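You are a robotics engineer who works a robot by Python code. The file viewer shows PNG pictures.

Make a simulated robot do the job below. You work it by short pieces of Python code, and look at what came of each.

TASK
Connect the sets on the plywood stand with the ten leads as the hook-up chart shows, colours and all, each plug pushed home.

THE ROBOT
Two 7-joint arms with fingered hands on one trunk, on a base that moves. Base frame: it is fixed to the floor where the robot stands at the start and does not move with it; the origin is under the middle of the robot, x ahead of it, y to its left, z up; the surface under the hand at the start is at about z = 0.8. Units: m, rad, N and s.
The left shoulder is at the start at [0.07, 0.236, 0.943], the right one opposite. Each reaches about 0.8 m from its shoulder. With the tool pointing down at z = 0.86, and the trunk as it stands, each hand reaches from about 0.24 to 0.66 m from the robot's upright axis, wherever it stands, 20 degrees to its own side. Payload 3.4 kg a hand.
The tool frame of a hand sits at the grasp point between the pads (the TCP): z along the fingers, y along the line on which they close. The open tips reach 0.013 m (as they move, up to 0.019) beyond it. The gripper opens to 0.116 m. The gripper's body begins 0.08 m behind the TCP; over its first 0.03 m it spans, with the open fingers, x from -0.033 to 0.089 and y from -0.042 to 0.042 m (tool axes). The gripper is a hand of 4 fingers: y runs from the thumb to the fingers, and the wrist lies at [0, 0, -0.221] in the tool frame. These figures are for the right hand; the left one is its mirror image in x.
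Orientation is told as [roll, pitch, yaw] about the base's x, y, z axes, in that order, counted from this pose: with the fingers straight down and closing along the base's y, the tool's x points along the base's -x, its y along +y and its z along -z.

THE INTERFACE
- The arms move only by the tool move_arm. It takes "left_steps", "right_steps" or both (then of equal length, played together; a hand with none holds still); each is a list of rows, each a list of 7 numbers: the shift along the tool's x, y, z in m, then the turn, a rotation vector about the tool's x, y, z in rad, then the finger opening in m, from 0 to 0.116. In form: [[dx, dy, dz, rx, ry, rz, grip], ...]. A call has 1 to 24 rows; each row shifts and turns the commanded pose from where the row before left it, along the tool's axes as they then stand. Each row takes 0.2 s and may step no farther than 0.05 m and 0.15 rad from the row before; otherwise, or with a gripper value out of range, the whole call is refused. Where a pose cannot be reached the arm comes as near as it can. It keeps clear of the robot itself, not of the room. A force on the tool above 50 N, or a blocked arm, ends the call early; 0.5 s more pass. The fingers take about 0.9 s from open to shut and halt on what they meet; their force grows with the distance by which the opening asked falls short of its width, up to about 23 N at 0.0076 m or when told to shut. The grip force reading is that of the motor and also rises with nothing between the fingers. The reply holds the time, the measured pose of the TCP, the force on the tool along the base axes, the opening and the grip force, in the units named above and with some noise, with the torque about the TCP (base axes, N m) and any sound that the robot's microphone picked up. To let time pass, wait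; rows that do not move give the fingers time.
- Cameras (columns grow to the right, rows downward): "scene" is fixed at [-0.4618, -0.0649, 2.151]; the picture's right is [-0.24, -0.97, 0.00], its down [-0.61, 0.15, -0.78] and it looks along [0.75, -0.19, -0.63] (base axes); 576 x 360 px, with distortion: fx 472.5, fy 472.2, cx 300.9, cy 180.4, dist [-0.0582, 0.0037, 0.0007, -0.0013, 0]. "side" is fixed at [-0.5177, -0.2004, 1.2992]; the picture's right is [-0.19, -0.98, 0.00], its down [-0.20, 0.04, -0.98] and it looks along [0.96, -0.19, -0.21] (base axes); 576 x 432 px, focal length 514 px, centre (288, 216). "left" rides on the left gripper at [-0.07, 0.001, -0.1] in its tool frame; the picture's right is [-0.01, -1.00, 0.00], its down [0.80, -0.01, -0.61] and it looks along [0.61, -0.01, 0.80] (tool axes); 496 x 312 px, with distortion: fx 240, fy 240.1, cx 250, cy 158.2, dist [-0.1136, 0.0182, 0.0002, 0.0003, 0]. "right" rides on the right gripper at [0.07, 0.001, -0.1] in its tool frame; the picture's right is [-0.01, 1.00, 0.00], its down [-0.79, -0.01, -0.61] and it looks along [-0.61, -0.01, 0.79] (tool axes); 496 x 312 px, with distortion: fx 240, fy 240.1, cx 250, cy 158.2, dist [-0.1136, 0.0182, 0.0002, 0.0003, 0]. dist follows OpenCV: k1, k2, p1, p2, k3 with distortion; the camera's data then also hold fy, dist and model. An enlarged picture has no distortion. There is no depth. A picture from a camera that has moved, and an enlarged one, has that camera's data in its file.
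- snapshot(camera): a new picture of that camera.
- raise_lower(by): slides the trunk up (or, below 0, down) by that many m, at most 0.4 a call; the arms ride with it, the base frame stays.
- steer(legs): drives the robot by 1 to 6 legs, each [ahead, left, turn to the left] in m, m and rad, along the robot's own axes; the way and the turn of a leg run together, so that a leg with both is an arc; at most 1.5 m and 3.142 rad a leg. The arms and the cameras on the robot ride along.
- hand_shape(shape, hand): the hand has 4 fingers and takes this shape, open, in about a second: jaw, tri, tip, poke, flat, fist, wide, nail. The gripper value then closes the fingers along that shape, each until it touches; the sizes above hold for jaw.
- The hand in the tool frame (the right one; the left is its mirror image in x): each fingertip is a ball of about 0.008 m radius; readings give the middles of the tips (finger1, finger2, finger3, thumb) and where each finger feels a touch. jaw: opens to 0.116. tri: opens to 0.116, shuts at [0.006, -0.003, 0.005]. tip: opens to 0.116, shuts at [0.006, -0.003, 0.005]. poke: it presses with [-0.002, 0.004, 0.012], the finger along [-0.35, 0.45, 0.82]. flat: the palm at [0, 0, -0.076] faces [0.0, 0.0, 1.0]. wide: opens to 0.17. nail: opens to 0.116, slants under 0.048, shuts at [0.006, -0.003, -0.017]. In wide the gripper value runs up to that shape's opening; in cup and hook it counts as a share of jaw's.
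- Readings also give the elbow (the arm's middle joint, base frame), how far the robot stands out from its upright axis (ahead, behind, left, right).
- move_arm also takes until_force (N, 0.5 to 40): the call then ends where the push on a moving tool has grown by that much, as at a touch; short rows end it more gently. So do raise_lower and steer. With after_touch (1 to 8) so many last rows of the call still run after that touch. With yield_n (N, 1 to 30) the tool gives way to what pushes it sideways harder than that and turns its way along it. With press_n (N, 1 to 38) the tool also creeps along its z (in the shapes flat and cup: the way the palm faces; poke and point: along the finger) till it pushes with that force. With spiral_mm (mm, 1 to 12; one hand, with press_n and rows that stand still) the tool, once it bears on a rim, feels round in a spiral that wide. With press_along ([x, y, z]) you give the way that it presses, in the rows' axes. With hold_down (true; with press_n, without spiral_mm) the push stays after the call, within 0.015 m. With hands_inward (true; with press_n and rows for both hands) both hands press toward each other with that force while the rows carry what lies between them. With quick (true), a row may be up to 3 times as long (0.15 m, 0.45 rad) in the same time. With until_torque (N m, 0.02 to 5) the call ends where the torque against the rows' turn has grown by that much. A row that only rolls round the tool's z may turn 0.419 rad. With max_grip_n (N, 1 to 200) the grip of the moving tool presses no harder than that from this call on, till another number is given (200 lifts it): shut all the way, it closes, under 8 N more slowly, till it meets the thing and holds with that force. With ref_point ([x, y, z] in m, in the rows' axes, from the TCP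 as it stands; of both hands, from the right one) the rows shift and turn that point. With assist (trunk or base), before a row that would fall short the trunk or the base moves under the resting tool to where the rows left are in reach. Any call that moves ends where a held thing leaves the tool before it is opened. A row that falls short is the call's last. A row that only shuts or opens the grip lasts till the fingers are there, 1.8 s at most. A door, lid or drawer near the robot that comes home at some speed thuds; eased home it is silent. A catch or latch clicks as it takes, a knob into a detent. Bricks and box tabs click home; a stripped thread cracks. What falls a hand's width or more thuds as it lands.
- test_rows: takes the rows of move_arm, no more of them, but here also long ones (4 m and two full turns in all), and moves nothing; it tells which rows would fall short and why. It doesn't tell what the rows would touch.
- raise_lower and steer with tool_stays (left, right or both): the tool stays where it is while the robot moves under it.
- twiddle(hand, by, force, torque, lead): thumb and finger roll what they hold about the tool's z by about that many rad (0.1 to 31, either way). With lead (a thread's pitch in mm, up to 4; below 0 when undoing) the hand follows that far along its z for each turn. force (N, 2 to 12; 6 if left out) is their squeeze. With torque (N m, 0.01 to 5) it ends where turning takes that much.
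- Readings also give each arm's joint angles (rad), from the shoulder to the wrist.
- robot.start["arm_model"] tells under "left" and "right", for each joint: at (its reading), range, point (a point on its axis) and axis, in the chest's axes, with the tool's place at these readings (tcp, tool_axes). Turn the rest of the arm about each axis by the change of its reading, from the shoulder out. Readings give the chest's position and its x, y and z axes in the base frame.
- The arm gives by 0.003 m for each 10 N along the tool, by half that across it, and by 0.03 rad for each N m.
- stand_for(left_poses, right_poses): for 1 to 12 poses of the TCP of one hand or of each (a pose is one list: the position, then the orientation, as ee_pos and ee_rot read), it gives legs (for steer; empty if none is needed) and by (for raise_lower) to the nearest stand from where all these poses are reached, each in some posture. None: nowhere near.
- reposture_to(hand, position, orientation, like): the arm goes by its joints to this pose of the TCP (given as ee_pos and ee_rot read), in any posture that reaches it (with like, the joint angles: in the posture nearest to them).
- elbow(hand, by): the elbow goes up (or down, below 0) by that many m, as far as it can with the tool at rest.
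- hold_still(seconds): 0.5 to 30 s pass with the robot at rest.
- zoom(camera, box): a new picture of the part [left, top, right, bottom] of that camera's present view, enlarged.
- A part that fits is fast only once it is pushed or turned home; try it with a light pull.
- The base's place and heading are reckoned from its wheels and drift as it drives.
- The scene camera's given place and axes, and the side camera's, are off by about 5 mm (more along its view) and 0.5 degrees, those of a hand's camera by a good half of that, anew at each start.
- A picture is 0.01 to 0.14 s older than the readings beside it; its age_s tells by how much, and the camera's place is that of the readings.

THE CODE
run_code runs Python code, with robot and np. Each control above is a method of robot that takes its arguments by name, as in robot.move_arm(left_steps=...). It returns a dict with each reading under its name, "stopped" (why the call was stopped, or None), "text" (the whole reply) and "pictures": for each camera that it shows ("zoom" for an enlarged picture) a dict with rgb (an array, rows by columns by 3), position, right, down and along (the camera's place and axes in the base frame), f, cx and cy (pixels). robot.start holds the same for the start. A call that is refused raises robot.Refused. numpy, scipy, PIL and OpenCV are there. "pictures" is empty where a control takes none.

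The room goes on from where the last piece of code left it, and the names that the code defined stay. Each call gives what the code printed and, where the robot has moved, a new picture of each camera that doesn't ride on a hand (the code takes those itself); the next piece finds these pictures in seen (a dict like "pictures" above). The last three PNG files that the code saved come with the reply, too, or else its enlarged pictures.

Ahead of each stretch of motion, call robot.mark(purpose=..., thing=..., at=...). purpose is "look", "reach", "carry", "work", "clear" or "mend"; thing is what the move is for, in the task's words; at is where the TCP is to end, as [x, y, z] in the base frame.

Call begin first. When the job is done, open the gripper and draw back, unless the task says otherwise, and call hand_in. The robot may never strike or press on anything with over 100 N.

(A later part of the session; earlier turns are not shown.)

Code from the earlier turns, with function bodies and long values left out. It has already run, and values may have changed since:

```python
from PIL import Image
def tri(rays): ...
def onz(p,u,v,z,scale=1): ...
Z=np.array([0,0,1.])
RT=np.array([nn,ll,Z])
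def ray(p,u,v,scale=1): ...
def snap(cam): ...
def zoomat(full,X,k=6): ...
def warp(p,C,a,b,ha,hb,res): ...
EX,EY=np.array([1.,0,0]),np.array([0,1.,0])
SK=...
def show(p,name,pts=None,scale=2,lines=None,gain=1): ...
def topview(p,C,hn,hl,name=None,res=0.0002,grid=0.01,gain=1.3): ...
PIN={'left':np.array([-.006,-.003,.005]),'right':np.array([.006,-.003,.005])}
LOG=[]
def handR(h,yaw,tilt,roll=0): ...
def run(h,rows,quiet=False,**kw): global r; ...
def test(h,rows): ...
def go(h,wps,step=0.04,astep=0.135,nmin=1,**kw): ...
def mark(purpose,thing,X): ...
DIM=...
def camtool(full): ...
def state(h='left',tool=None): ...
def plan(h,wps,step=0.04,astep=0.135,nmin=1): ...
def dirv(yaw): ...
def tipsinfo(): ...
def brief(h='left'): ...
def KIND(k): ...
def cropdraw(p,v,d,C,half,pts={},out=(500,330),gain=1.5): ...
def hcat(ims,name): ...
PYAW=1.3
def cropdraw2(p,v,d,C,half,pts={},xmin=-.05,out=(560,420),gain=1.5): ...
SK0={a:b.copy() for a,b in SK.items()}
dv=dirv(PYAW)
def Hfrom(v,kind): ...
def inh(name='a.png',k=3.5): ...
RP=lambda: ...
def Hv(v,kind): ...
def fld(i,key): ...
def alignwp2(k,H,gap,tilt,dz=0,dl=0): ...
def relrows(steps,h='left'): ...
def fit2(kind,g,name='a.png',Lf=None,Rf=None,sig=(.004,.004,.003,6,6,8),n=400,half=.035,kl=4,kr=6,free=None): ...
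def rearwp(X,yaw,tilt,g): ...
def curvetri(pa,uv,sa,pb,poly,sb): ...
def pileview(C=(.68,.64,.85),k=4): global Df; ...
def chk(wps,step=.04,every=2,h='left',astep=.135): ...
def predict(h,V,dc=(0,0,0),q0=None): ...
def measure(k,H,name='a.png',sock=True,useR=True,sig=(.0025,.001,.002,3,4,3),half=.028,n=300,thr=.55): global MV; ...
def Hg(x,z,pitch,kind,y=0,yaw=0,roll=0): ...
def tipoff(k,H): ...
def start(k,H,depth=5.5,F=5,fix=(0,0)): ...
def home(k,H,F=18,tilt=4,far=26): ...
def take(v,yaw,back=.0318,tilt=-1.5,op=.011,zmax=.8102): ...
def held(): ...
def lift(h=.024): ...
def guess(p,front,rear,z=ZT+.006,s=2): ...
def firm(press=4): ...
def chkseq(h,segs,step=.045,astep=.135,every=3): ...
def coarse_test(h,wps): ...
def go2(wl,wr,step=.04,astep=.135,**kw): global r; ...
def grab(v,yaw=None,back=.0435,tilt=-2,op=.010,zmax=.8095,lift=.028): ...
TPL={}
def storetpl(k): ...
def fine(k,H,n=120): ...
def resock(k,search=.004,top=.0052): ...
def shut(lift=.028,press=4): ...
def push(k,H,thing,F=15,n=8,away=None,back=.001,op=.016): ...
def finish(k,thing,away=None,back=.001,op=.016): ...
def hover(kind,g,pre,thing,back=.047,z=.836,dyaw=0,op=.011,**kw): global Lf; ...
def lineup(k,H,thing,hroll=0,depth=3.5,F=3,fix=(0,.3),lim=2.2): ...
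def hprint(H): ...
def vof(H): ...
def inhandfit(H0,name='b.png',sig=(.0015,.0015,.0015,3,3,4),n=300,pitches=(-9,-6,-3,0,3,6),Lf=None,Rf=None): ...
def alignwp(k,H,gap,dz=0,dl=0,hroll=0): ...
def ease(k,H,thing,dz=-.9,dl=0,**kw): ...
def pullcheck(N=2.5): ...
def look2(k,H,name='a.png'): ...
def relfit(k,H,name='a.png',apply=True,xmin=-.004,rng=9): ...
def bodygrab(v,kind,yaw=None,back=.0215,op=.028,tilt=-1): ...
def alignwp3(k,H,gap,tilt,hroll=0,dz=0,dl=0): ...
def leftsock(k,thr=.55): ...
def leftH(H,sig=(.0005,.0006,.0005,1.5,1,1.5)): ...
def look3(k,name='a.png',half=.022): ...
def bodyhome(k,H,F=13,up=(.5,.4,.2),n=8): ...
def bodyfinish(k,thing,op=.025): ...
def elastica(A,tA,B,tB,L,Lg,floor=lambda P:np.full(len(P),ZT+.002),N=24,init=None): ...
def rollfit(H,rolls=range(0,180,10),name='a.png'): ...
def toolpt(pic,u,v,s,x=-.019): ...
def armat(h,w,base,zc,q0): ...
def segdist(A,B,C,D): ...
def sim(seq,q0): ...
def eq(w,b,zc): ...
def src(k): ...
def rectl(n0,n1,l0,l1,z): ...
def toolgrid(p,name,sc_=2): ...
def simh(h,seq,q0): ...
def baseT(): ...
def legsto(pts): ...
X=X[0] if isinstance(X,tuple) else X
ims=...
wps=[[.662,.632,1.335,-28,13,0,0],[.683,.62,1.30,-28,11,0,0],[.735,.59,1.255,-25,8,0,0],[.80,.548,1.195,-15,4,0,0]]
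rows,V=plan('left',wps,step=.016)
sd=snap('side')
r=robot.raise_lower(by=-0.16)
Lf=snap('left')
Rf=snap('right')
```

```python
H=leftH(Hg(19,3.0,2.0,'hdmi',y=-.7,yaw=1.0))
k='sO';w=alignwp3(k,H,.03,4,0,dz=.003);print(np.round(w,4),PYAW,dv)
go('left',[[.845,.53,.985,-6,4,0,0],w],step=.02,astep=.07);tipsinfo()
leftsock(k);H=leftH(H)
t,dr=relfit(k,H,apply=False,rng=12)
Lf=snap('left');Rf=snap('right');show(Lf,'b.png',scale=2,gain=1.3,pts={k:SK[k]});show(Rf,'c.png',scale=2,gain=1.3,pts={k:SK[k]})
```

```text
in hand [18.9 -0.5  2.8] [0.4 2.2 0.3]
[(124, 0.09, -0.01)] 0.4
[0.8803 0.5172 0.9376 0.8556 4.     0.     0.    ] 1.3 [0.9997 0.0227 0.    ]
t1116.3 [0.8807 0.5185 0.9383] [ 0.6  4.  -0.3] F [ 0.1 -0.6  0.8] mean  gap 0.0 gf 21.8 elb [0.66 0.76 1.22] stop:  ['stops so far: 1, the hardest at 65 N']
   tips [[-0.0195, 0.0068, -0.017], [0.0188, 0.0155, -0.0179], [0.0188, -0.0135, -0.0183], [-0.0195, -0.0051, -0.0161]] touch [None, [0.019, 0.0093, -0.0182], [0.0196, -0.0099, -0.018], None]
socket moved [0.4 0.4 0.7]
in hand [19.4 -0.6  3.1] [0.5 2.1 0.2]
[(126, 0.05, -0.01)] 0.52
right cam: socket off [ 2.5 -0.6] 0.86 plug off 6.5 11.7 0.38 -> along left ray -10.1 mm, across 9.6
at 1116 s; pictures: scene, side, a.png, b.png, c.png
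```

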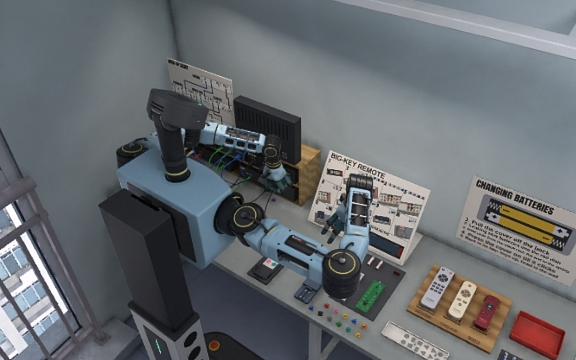

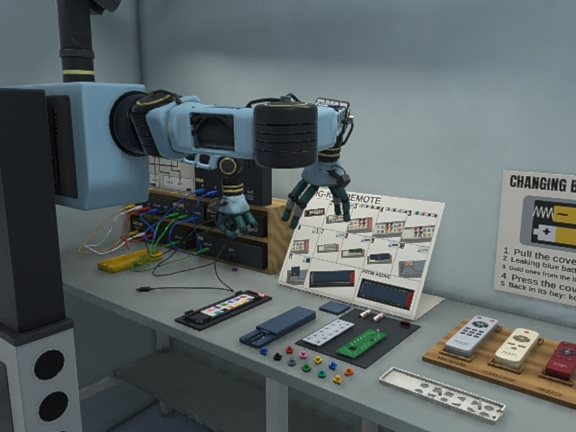

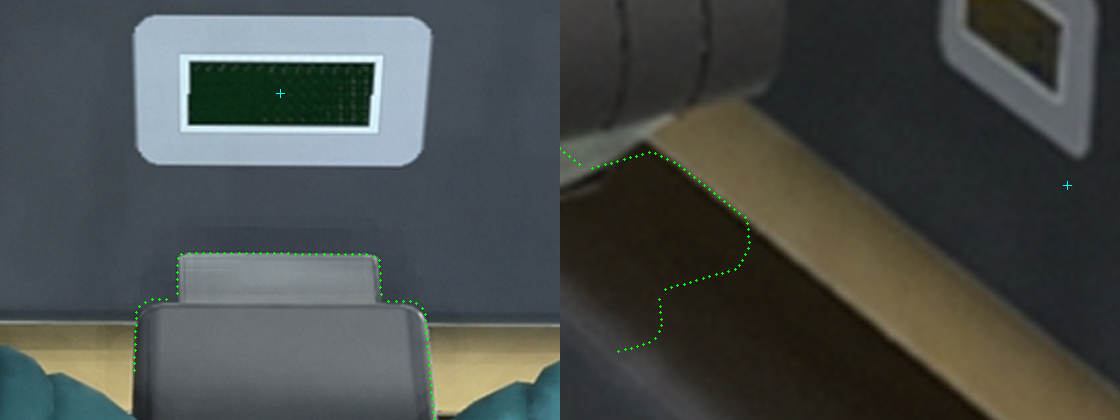

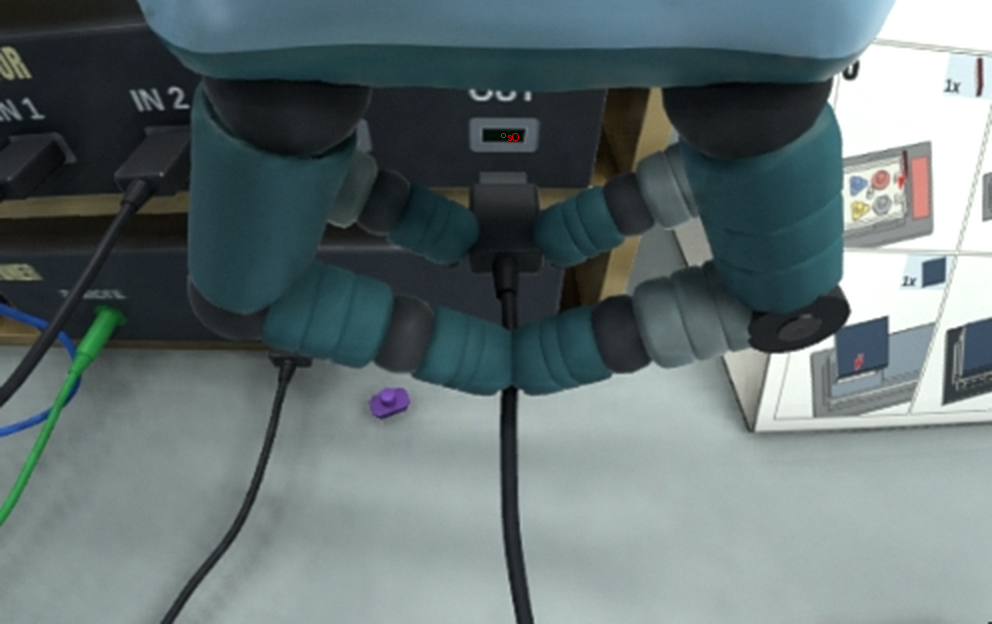

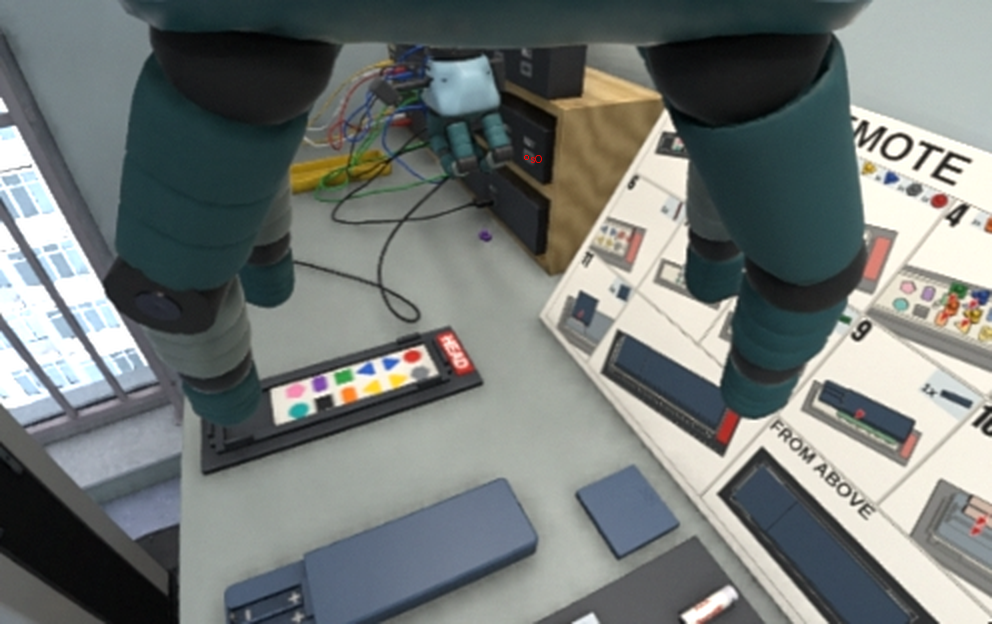

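```python
storetpl(k)
ims=[Image.fromarray(np.clip(TPL[q]*1.3,0,255).astype(np.uint8)).resize((TPL[q].shape[1]*3,TPL[q].shape[0]*3),Image.BICUBIC) for q in TPL if KIND(q)=='hdmi']
print([q for q in TPL if KIND(q)=='hdmi'],{q:(SK[q],SK0[q]) for q in ('s1','s2','cO','tO','sO')})
W=Image.new('RGB',(ims[0].width,sum(i.height for i in ims)));y=0
for i in ims: W.paste(i,(0,y));y+=i.height
W.save('a.png')
print(state('right'))
wR=[[.885,.30,1.035,80,28,0,.116]]
Rr=handR('right',*wR[0][3:6]);Pr=np.array(wR[0][:3])-Rr@PIN['right'];print('cam',Pr+Rr@np.array([.07,0,-.1]))
chk(wR,h='right',step=.04)
```

```text
['tO', 's1', 's2', 'cO', 'sO'] {'s1': (array([0.9348, 0.6965, 0.9335]), array([0.9342, 0.6965, 0.9338])), 's2': (array([0.9349, 0.6372, 0.9324]), array([0.9358, 0.6372, 0.9337])), 'cO': (array([0.9295, 0.9381, 0.9335]), array([0.9288, 0.9372, 0.9336])), 'tO': (array([0.9364, 0.6161, 0.834 ]), array([0.9358, 0.6183, 0.8338])), 'sO': (array([0.9386, 0.5193, 0.9346]), array([0.9382, 0.5189, 0.9338]))}
(array([0.7245, 0.1391, 1.0641]), array([67.0949, 13.9234, -0.5005]))
cam [0.8628 0.1741 1.0859]
7 every row is in reach
right fingertips at the last pose, as now bent (base frame): [[0.741, -0.436, 1.019], [0.77, -0.419, 1.037], [0.838, -0.533, 1.037], [0.809, -0.55, 1.019]]
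[[ 0.74  0.15  1.06  0.43 -0.04  1.26  0.    1.94  1.6  -1.91  2.1   1.74 -1.4  -2.25]
 [ 0.79  0.21  1.05  0.5  -0.03  1.28  0.    1.89  1.34 -1.94  1.94  1.84 -1.21 -2.29]
 [ 0.84  0.26  1.04  0.56  0.    1.29  0.    1.8   1.08 -1.93  1.71  1.97 -1.09 -2.4 ]
 [ 0.88  0.3   1.03  0.6   0.04  1.28  0.    1.71  0.89 -1.89  1.49  2.08 -1.05 -2.52]]
at 1116 s; pictures: scene, side, a.png
```

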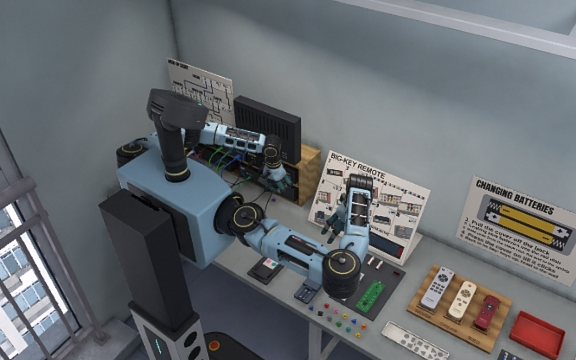

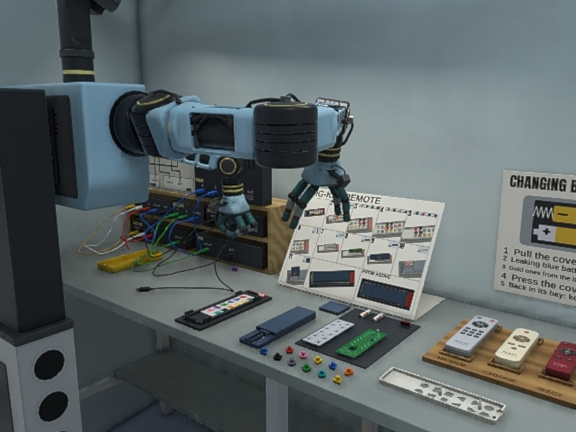

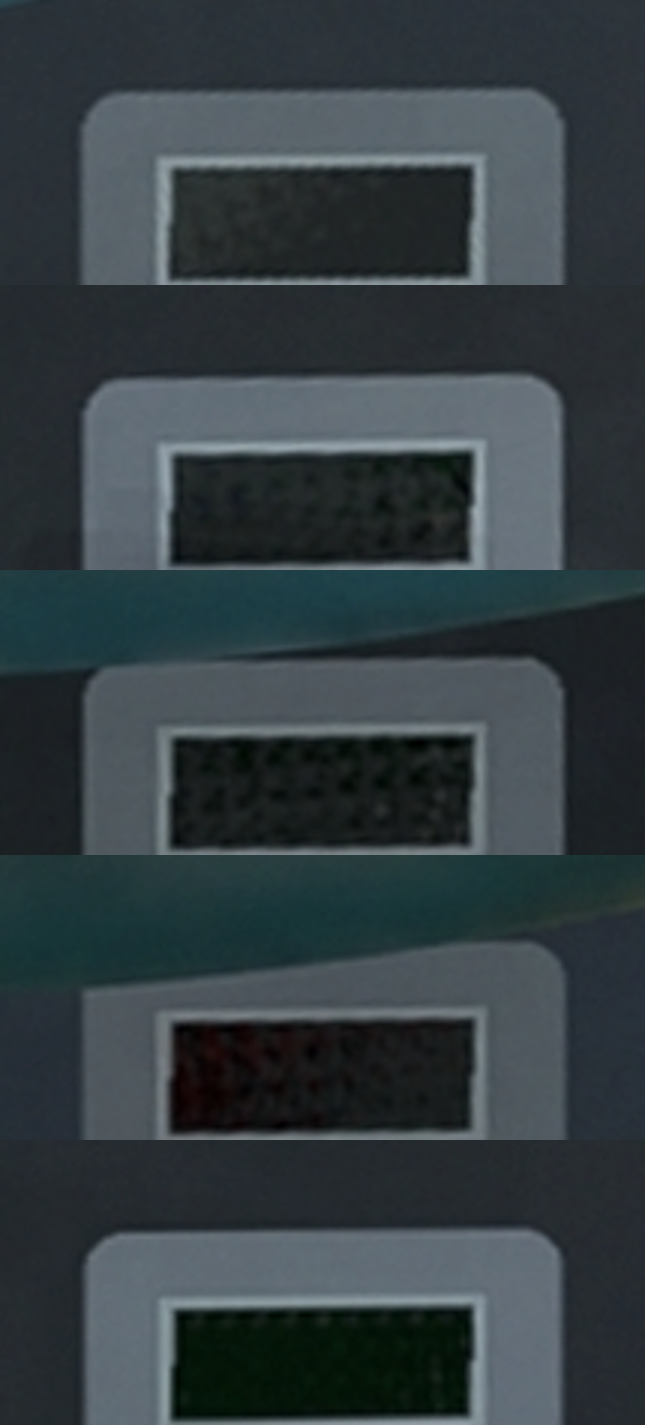

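```python
from scipy.ndimage import gaussian_filter1d
def edgew(im,res,r0,r1,guessw,win=.0012):
    g=im[r0:r1].astype(float).mean((0,2));dg=np.abs(gaussian_filter1d(g,1.2,order=1));c=(len(g)-1)/2;out=[]
    for s in(-1,1):
        i0=int(c+s*guessw/2/res-win/res);i1=int(c+s*guessw/2/res+win/res)+1;i=i0+np.argmax(dg[i0:i1]);a,b,c_=dg[i-1:i+2];out.append((i+.5*(a-c_)/(a-2*b+c_)-c)*res*1000)
    return np.round([out[1]-out[0],(out[1]+out[0])/2],2)
for q in ('tO','s1','s2','cO','sO'):
    T_=TPL[q];print(q,edgew(T_,.00015,50,72,.024),edgew(T_,.00015,60,72,.0166,.0004),edgew(T_,.00015,60,72,.015,.0004))
Lf=snap('left');P,R=camtool(Lf);pl=zoomat(Lf,SK[k]-dv*.012,4.5)
im=warp(pl,SK[k],-EY,-Z,.016,.010,.00005);print('socket',edgew(im,.00005,130,200,.024));
ims=[Image.fromarray(np.clip(im*1.4,0,255).astype(np.uint8))]
Rp=R@H['R'];Fp=P+R@H['front']
im2=warp(pl,Fp+Rp[:,2]*.002,-Rp[:,1],-Rp[:,0],.016,.010,.00005);print('tongue',edgew(im2,.00005,50,110,.014));ims.append(Image.fromarray(np.clip(im2*1.4,0,255).astype(np.uint8)))
hcat(ims,'a.png');print(tipoff(k,H),np.linalg.norm(SK[k]-pl['position']))
sd=snap('side');ps=zoomat(sd,SK[k]-dv*.02,6);cropdraw2(ps,vof(H),DIM['hdmi'],SK[k]-dv*.02,.05,{k:SK[k]},-.004,out=(800,600)).save('b.png')
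```

```text
tO [24.12  0.01] [16.42 -0.05] [15.06 -0.  ]
s1 [23.97  0.01] [16.61  0.13] [15.01  0.02]
s2 [24.02  0.06] [17.94  0.75] [15.06  0.02]
cO [24.13  0.08] [15.76 -0.42] [15.12  0.04]
sO [23.84  0.04] [13.62 -1.35] [14.96  0.08]
socket [23.78  0.02]
tongue [13.85  0.01]
(array([29.5703, -0.8745, -2.6858]), np.float64(6.034403413733827)) 0.1766052088874917
at 1116 s; pictures: a.png, b.png
```

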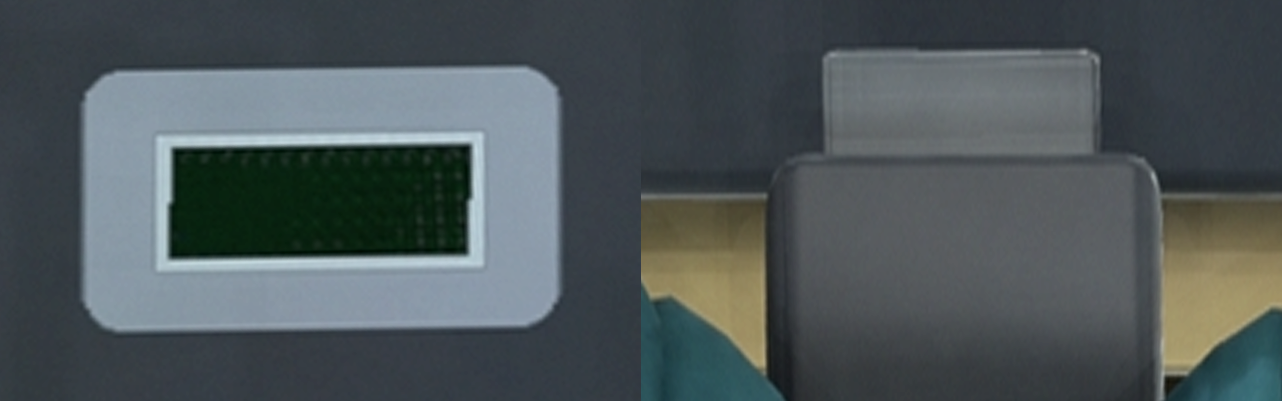

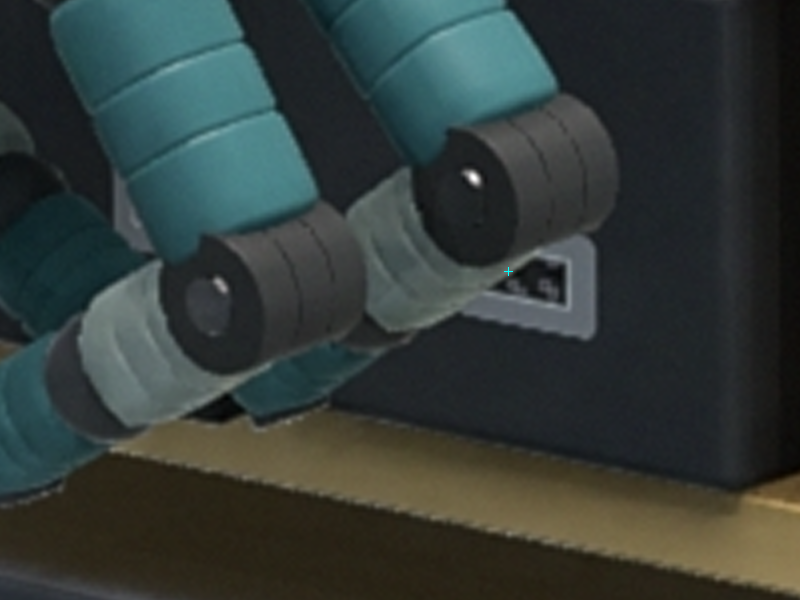

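```python
SK[k]=SK[k]+dr*.0016;storetpl(k)
mark('work','black lead',SK[k]-dv*.0194+Z*.003)
w=alignwp3(k,H,.004,3.5,0);print(np.round(w,4))
go('left',[w],step=.009,astep=.05,until_force=5)
resock(k);H=leftH(H);print(tipoff(k,H))
def sockw(k):
    Lf=snap('left');pl=zoomat(Lf,SK[k]-dv*.005,4.5);im=warp(pl,SK[k],-EY,-Z,.016,.010,.00005);print('socket',edgew(im,.00005,125,190,.024));return pl
pl=sockw(k)
cropdraw2(pl,vof(H),DIM['hdmi'],SK[k]-dv*.005,.02,{k:SK[k]},-.03,out=(800,600)).save('a.png')
```

```text
[0.9077 0.5181 0.9351 0.7954 3.5    0.     0.    ]
t1118.4 [0.9086 0.5155 0.9344] [1.1 3.3 0.3] F [-0.  -0.4 -0.5] mean  gap 0.0 gf 22.4 elb [0.67 0.73 1.21] stop:  ['stops so far: 1, the hardest at 65 N']
socket re-found, moved [ 0.2 -0.9  0.3] 0.94
in hand [18.9 -0.5  2.8] [ 0.5  1.9 -0.8]
[(123, 0.09, -0.01)] 0.42
(array([3.7859, 1.7304, 0.7826]), np.float64(5.229951584538842))
socket [23.72  0.  ]
at 1119 s; pictures: scene, side, a.png
```

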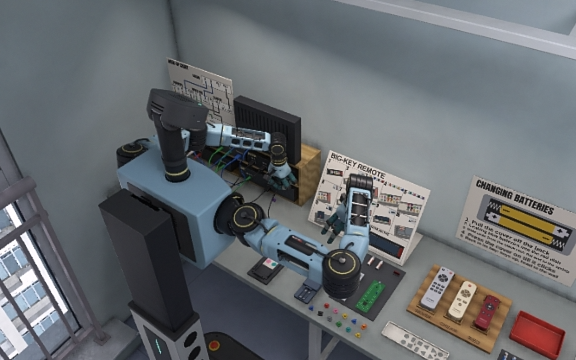

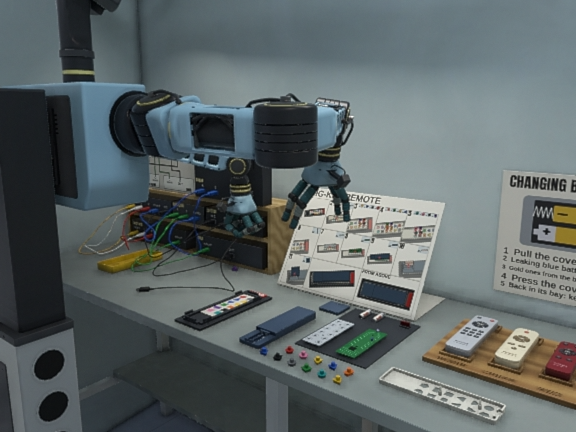

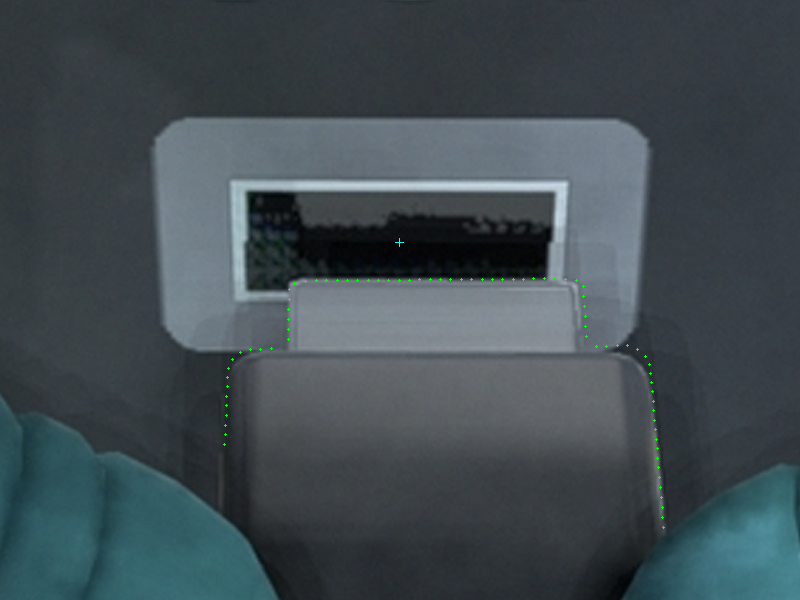

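```python
run('left',relrows([(1.2,1.0,.1,0),(1.2,.7,.1,0),(1.2,0,0,0)]),until_force=4)
resock(k);print(tipoff(k,H));pl=sockw(k)
cropdraw2(pl,vof(H),DIM['hdmi'],SK[k]-dv*.005,.02,{k:SK[k]},-.03,out=(800,600)).save('a.png')
```

```text
t1119.7 [0.9116 0.5185 0.9337] [1.1 3.4 0.3] F [-0.7 -0.4 -0.3] mean  gap 0.0 gf 22.1 elb [0.67 0.73 1.21] stop:  ['stops so far: 1, the hardest at 65 N']
socket re-found, moved [-0.5  0.6 -0.9] 0.92
(array([ 0.3122, -0.6785,  0.5258]), np.float64(5.327026720259545))
socket [23.71  0.02]
at 1123 s; pictures: scene, side, a.png
```

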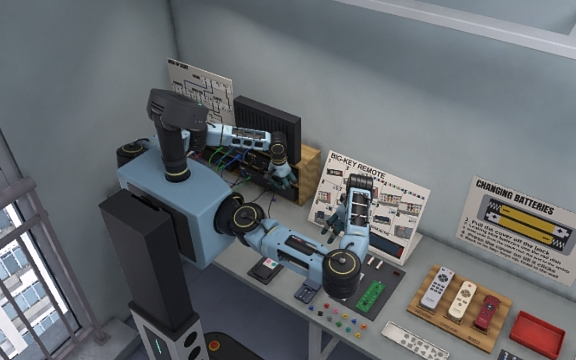

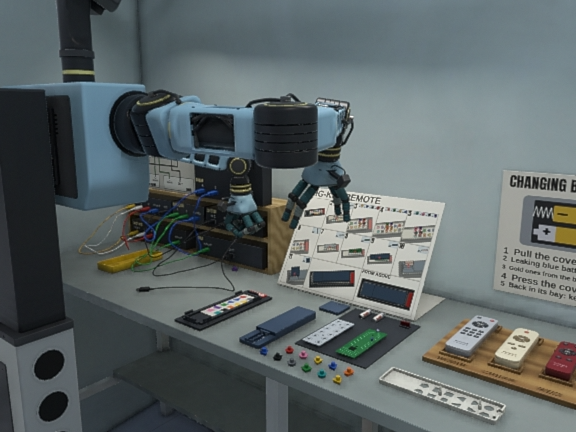

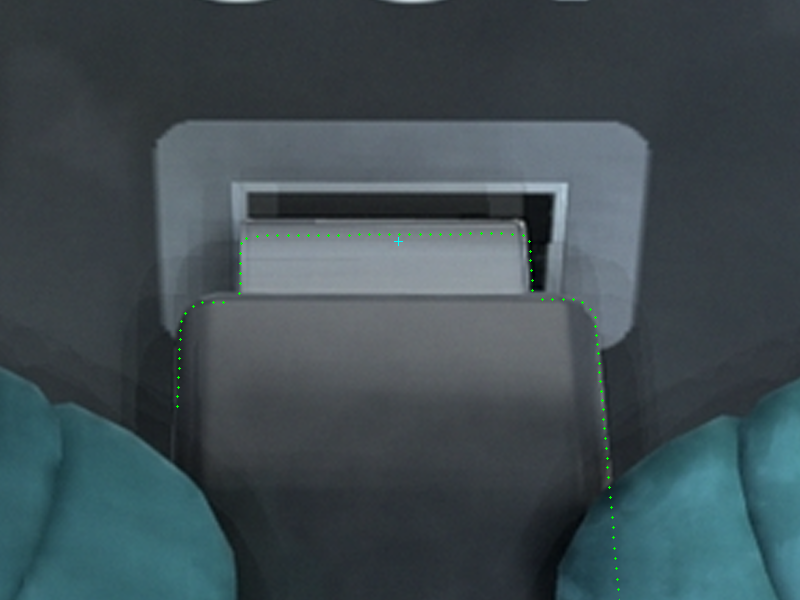

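```python
run('left',relrows([(1.0,-.6,.2,.4),(1.3,-.1,.3,.8),(1.3,0,.3,.9),(1.3,0,.3,.9)]),until_force=6);tipsinfo()
print(tipoff(k,H));pl=sockw(k)
cropdraw2(pl,vof(H),DIM['hdmi'],SK[k]-dv*.005,.02,{k:SK[k]},-.03,out=(800,600)).save('a.png')
Rf=snap('right');pr=zoomat(Rf,SK[k]+Z*.07-dv*.02,4);show(pr,'b.png',scale=2,gain=1.6)
```

```text
t1128.3 [0.9139 0.518  0.9359] [ 1.1  6.  -0. ] F [-3.9 -0.3 -1.2] mean  gap 0.0 gf 21.7 elb [0.67 0.74 1.21] stop: stopped in row 4 (left hand): the force on the tool changed by as much as was asked; the c ['stops so far: 1, the hardest at 65 N']
   tips [[-0.0195, 0.0068, -0.017], [0.0188, 0.0155, -0.0179], [0.0188, -0.0135, -0.0183], [-0.0195, -0.0051, -0.0161]] touch [None, [0.0186, 0.0096, -0.0182], [0.019, -0.0101, -0.018], None]
(array([-2.0836, -0.0605, -2.7894]), np.float64(7.898035712543797))
socket [23.67 -0.1 ]
at 1128 s; pictures: scene, side, a.png, b.png
```

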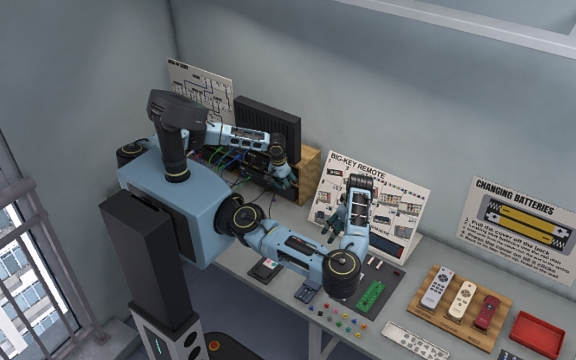

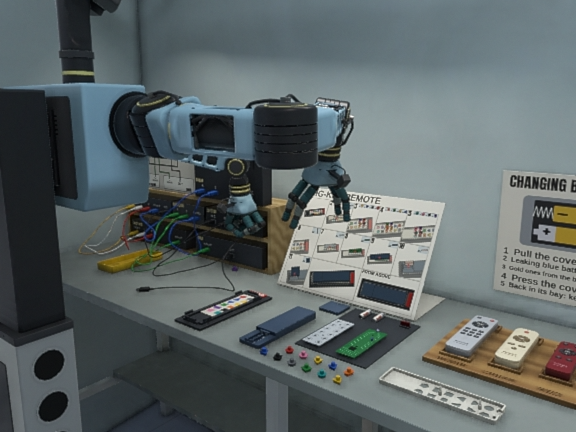

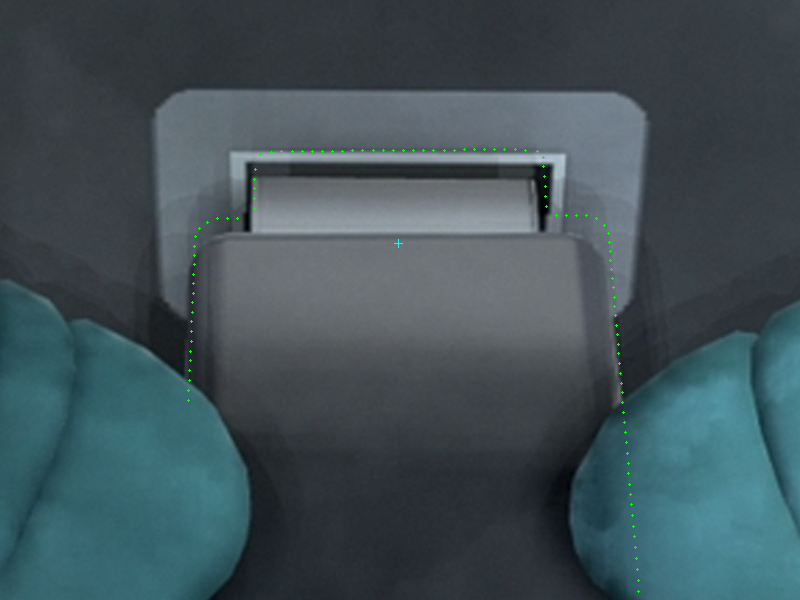

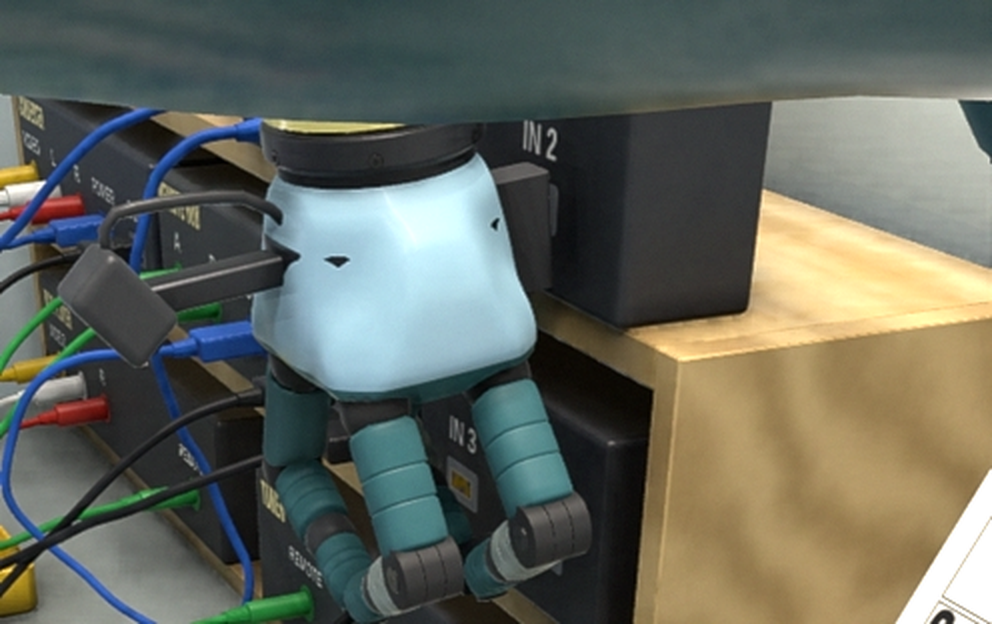

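```python
print(RT@np.array(r['left_wrist_force']),RT@np.array(r['left_wrist_torque']))
print([l for l in r['text'].split('\n') if 'heard' in l or 'stopped' in l])
H2=leftH(H,sig=(.0007,.0006,.0007,1.5,3,1.5));print(tipoff(k,H2))
Lf=snap('left');pl=zoomat(Lf,SK[k]-dv*.003,6);show(pl,'a.png',scale=2,gain=1.7)
```

```text
[-3.9481 -0.3038 -1.2   ] [-0.0336 -0.0239  0.02  ]
["stopped in row 4 (left hand): the force on the tool changed by as much as was asked; the commanded pose now lies on the row's line, as far along as the tool got"]
in hand [18.  -0.6  2.7] [ 0.9  1.1 -0.6]
[(118, 0.07, -0.0)] 0.47
(array([-1.1737, -0.3053, -2.651 ]), np.float64(7.1031087622794935))
at 1128 s; pictures: a.png
```

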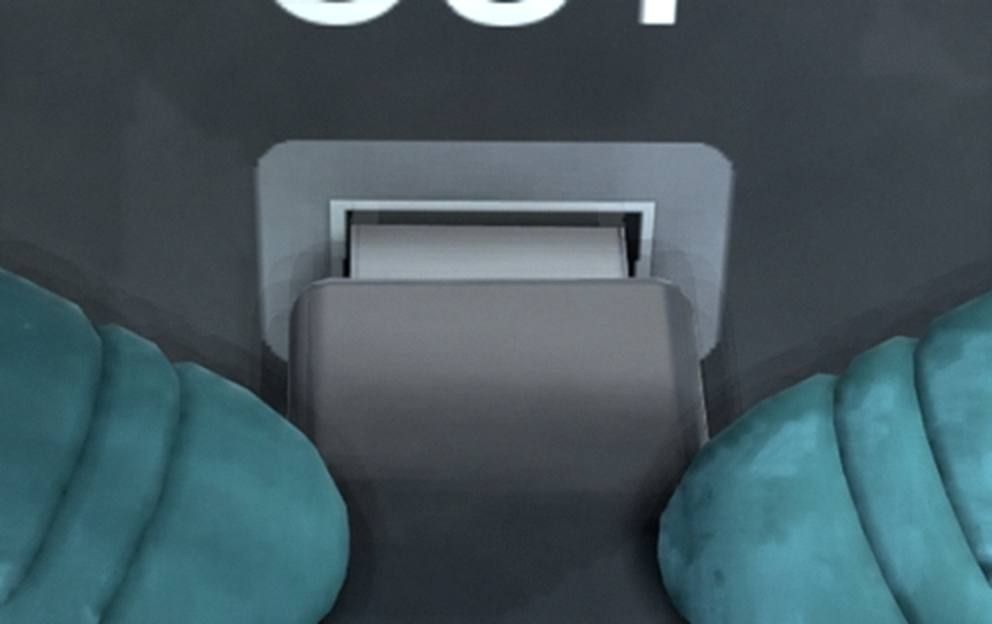

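```python
resock(k)
def bodyhome2(k,H,st,F):
    i0=len(LOG);run('left',relrows(st),until_force=F);print(tipoff(k,H));tipsinfo()
    hd=[l for t_ in LOG[i0:] for l in t_.split('\n') if 'heard' in l];print(RT@np.array(r['left_wrist_torque']),hd)
    Lf=snap('left');show(zoomat(Lf,SK[k]-dv*.008,4),'a.png',scale=2,gain=1.7)
    Rf=snap('right');show(zoomat(Rf,SK[k]+Z*.05-dv*.02,4),'b.png',scale=2,gain=1.6)
bodyhome2(k,H,[(1.4,0,.6,1.2),(1.4,0,.6,1.1),(1.4,0,.5,1.0),(1.4,0,.4,.9),(1.4,0,.2,.7),(1.4,0,0,.3),(1.4,0,0,.1),(1.0,0,0,0)],11)
```

```text
socket re-found, moved [0.8 0.1 1.3] 0.81
t1130.2 [0.9209 0.5178 0.9391] [ 0.9 10.9  0.2] F [-13.1  -0.7  -0.5] mean  gap 0.0 gf 21.7 elb [0.66 0.74 1.22] stop:  ['heard: snap', 'stops so far: 1, the hardest at 65 N']
(array([-8.1141,  0.4976, -6.8287]), np.float64(12.778918097617606))
   tips [[-0.0195, 0.0068, -0.017], [0.0188, 0.0155, -0.0179], [0.0188, -0.0135, -0.0183], [-0.0195, -0.0051, -0.0161]] touch [None, [0.0187, 0.0103, -0.0172], [0.0191, -0.0098, -0.018], None]
[-0.0119 -0.1215 -0.09  ] ['heard: snap']
at 1130 s; pictures: scene, side, a.png, b.png
```

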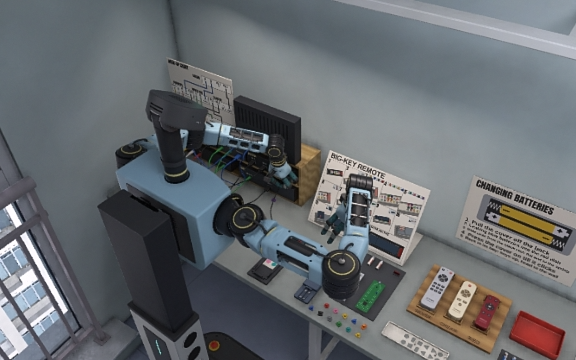

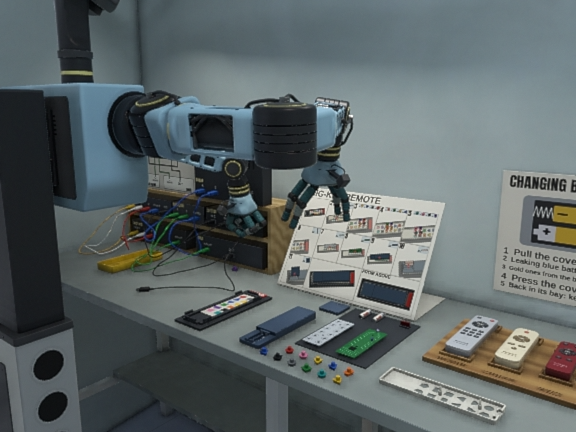

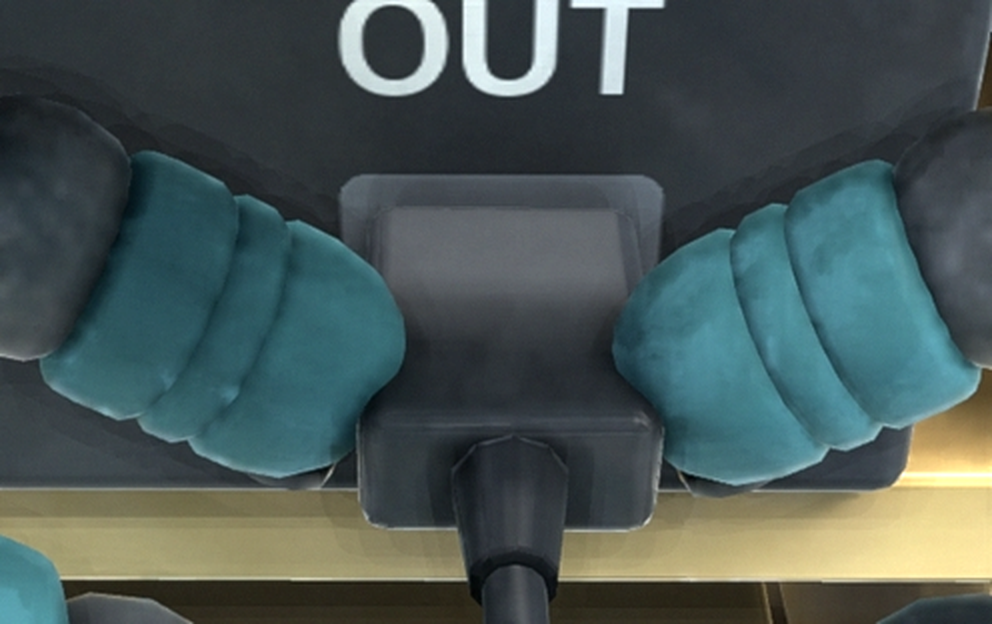

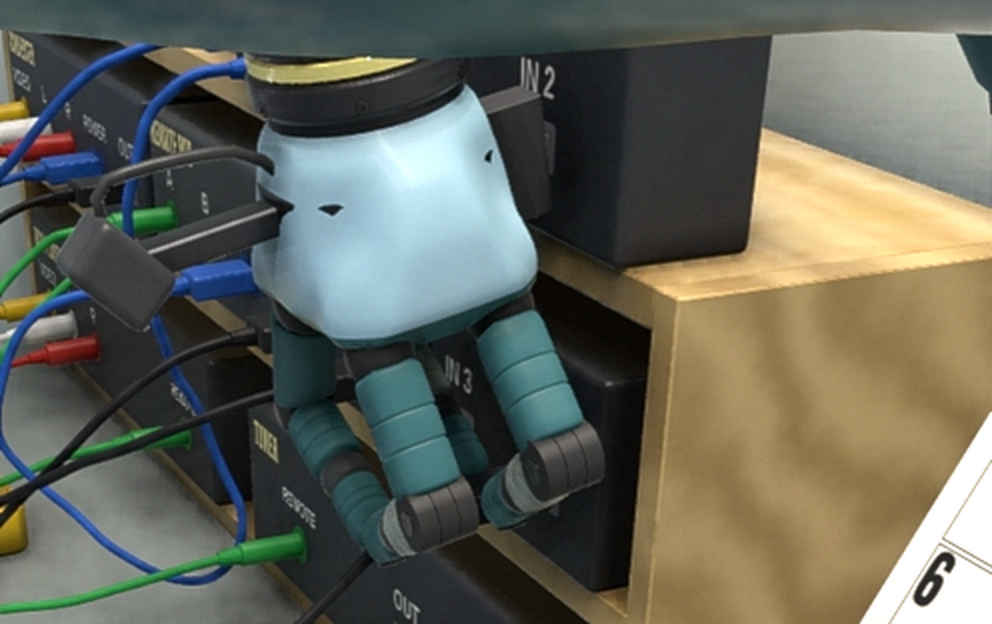

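```python
bodyfinish(k,'black lead',op=.028)
Lf=snap('left');show(zoomat(Lf,SK[k]-dv*.008,4),'a.png',scale=2,gain=1.7)
sd=snap('side');Xn=onz(sd,144,289,.804);print(Xn)
show(zoomat(sd,Xn+[.06,-.06,0],4),'c.png',scale=2,gain=1.5)
```

```text
pull 3.5 N, hand back 0.4 mm None []
t1133.7 [0.919  0.5177 0.938 ] [ 1. 11. -0.] F [ 0.2 -1.  -0.4] mean  gap 0.0281 gf 0.1 elb [0.66 0.74 1.22] stop:  ['stops so far: 1, the hardest at 65 N']
   tips [[-0.0195, 0.022, -0.0178], [0.0186, 0.0219, -0.0165], [0.0193, -0.0223, -0.0173], [-0.0187, -0.0219, -0.0164]] touch None
[0.6217 0.6365 0.804 ]
at 1134 s; pictures: scene, side, b.png, a.png, c.png
```

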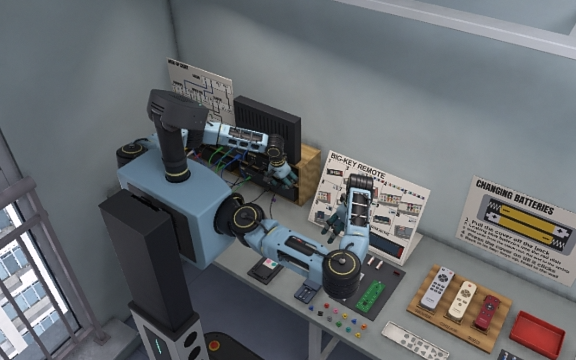

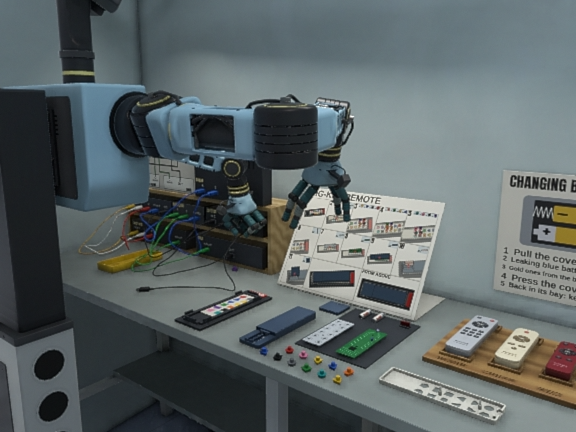

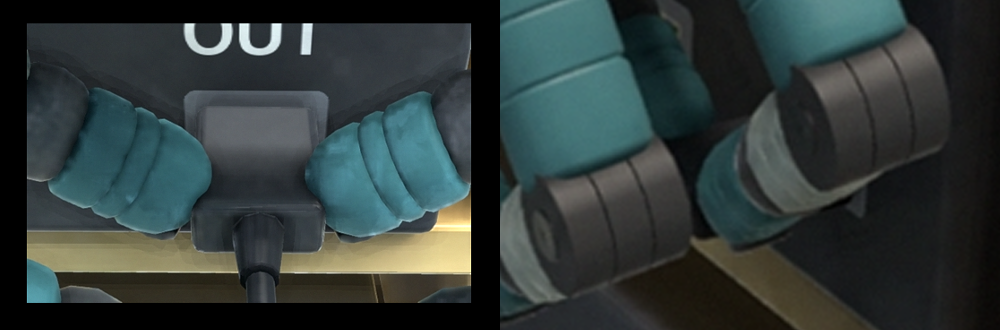

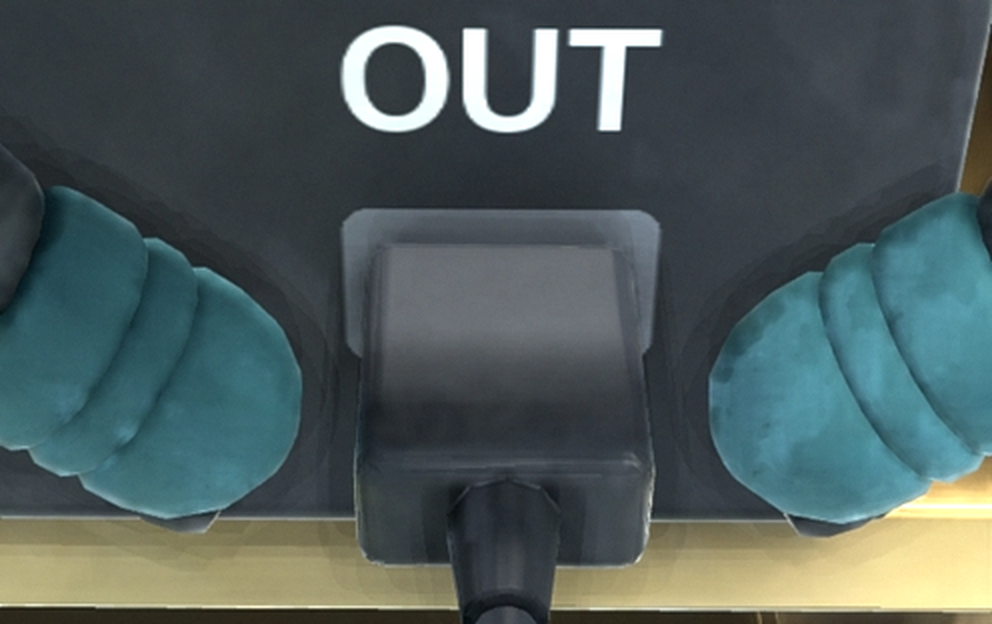

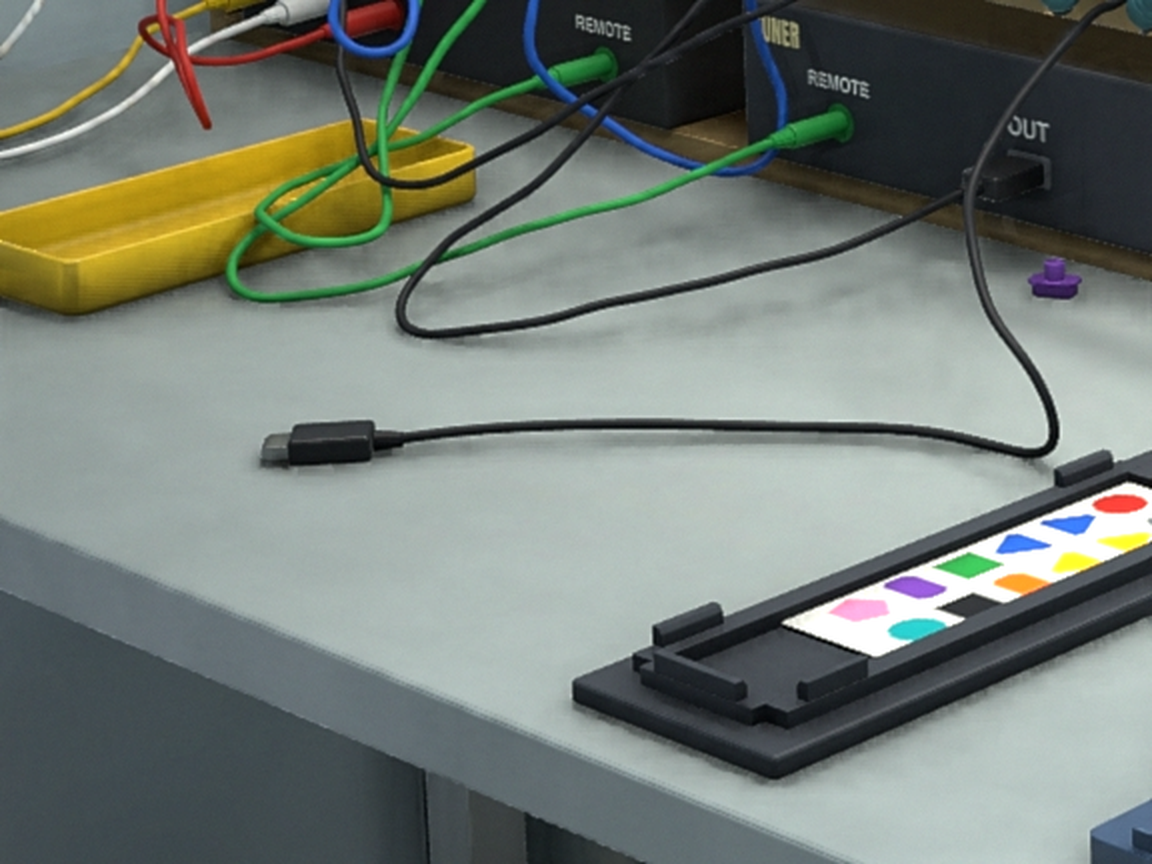

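```python
ps=zoomat(sd,Xn+[.06,-.06,0],4)
A=onz(ps,288,448,.804,2);B=onz(ps,403,439,.804,2);Cc=onz(ps,520,427,.802,2);print(A,B,Cc,np.degrees(np.arctan2(*(A-B)[1::-1])),np.degrees(np.arctan2(*(A-Cc)[1::-1])))
sc=snap('scene');topview(zoomat(sc,np.array([.68,.58,.8]),4),np.array([.68,.58,.803]),.15,.17,name='a.png',res=.0004,grid=.02)
yw=140;Sg=A-.0215*dirv(yw)
wps=[[.905,.518,.962,1,9,0,.028],[.85,.53,.99,25,5,0,.028],[.73,.575,.95,95,0,0,.028],[*(Sg-.018*dirv(yw))[:2],.845,yw,-1,0,.028]]
chk(wps,step=.04)
```

```text
[0.6082 0.6402 0.804 ] [0.6389 0.6176 0.804 ] [0.6758 0.6012 0.802 ] 143.6023065714051 149.98114365311642
20 every row is in reach
left fingertips at the last pose, as now bent (base frame): [[0.907, -0.12, 0.848], [0.907, -0.082, 0.847], [0.863, -0.083, 0.847], [0.863, -0.121, 0.848]]
[[ 0.91  0.52  0.96  0.67  0.74  1.22  0.    1.44  0.24 -1.74  1.2   1.37 -1.25 -0.55]
 [ 0.87  0.52  0.99  0.66  0.76  1.24  0.    1.49  0.32 -1.71  1.4   1.42 -1.37 -0.24]
 [ 0.84  0.53  0.99  0.66  0.78  1.24  0.    1.49  0.36 -1.7   1.51  1.43 -1.42  0.08]
 [ 0.82  0.54  0.99  0.66  0.79  1.24  0.    1.48  0.41 -1.69  1.6   1.43 -1.44  0.4 ]
 [ 0.79  0.55  0.98  0.65  0.8   1.23  0.    1.46  0.46 -1.69  1.69  1.42 -1.44  0.7 ]
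 [ 0.77  0.56  0.97  0.64  0.82  1.23  0.    1.43  0.52 -1.69  1.78  1.4  -1.42  1.  ]
 [ 0.74  0.57  0.95  0.64  0.83  1.22  0.    1.39  0.58 -1.7   1.87  1.35 -1.4   1.31]
 [ 0.71  0.58  0.94  0.62  0.85  1.21  0.    1.34  0.65 -1.73  1.97  1.28 -1.37  1.62]
 [ 0.68  0.6   0.9   0.61  0.86  1.19  0.    1.25  0.72 -1.77  2.04  1.16 -1.31  1.92]
 [ 0.65  0.61  0.86  0.59  0.88  1.17  0.    1.14  0.78 -1.82  2.06  1.   -1.24  2.21]]
at 1134 s; pictures: scene, side, a.png
```

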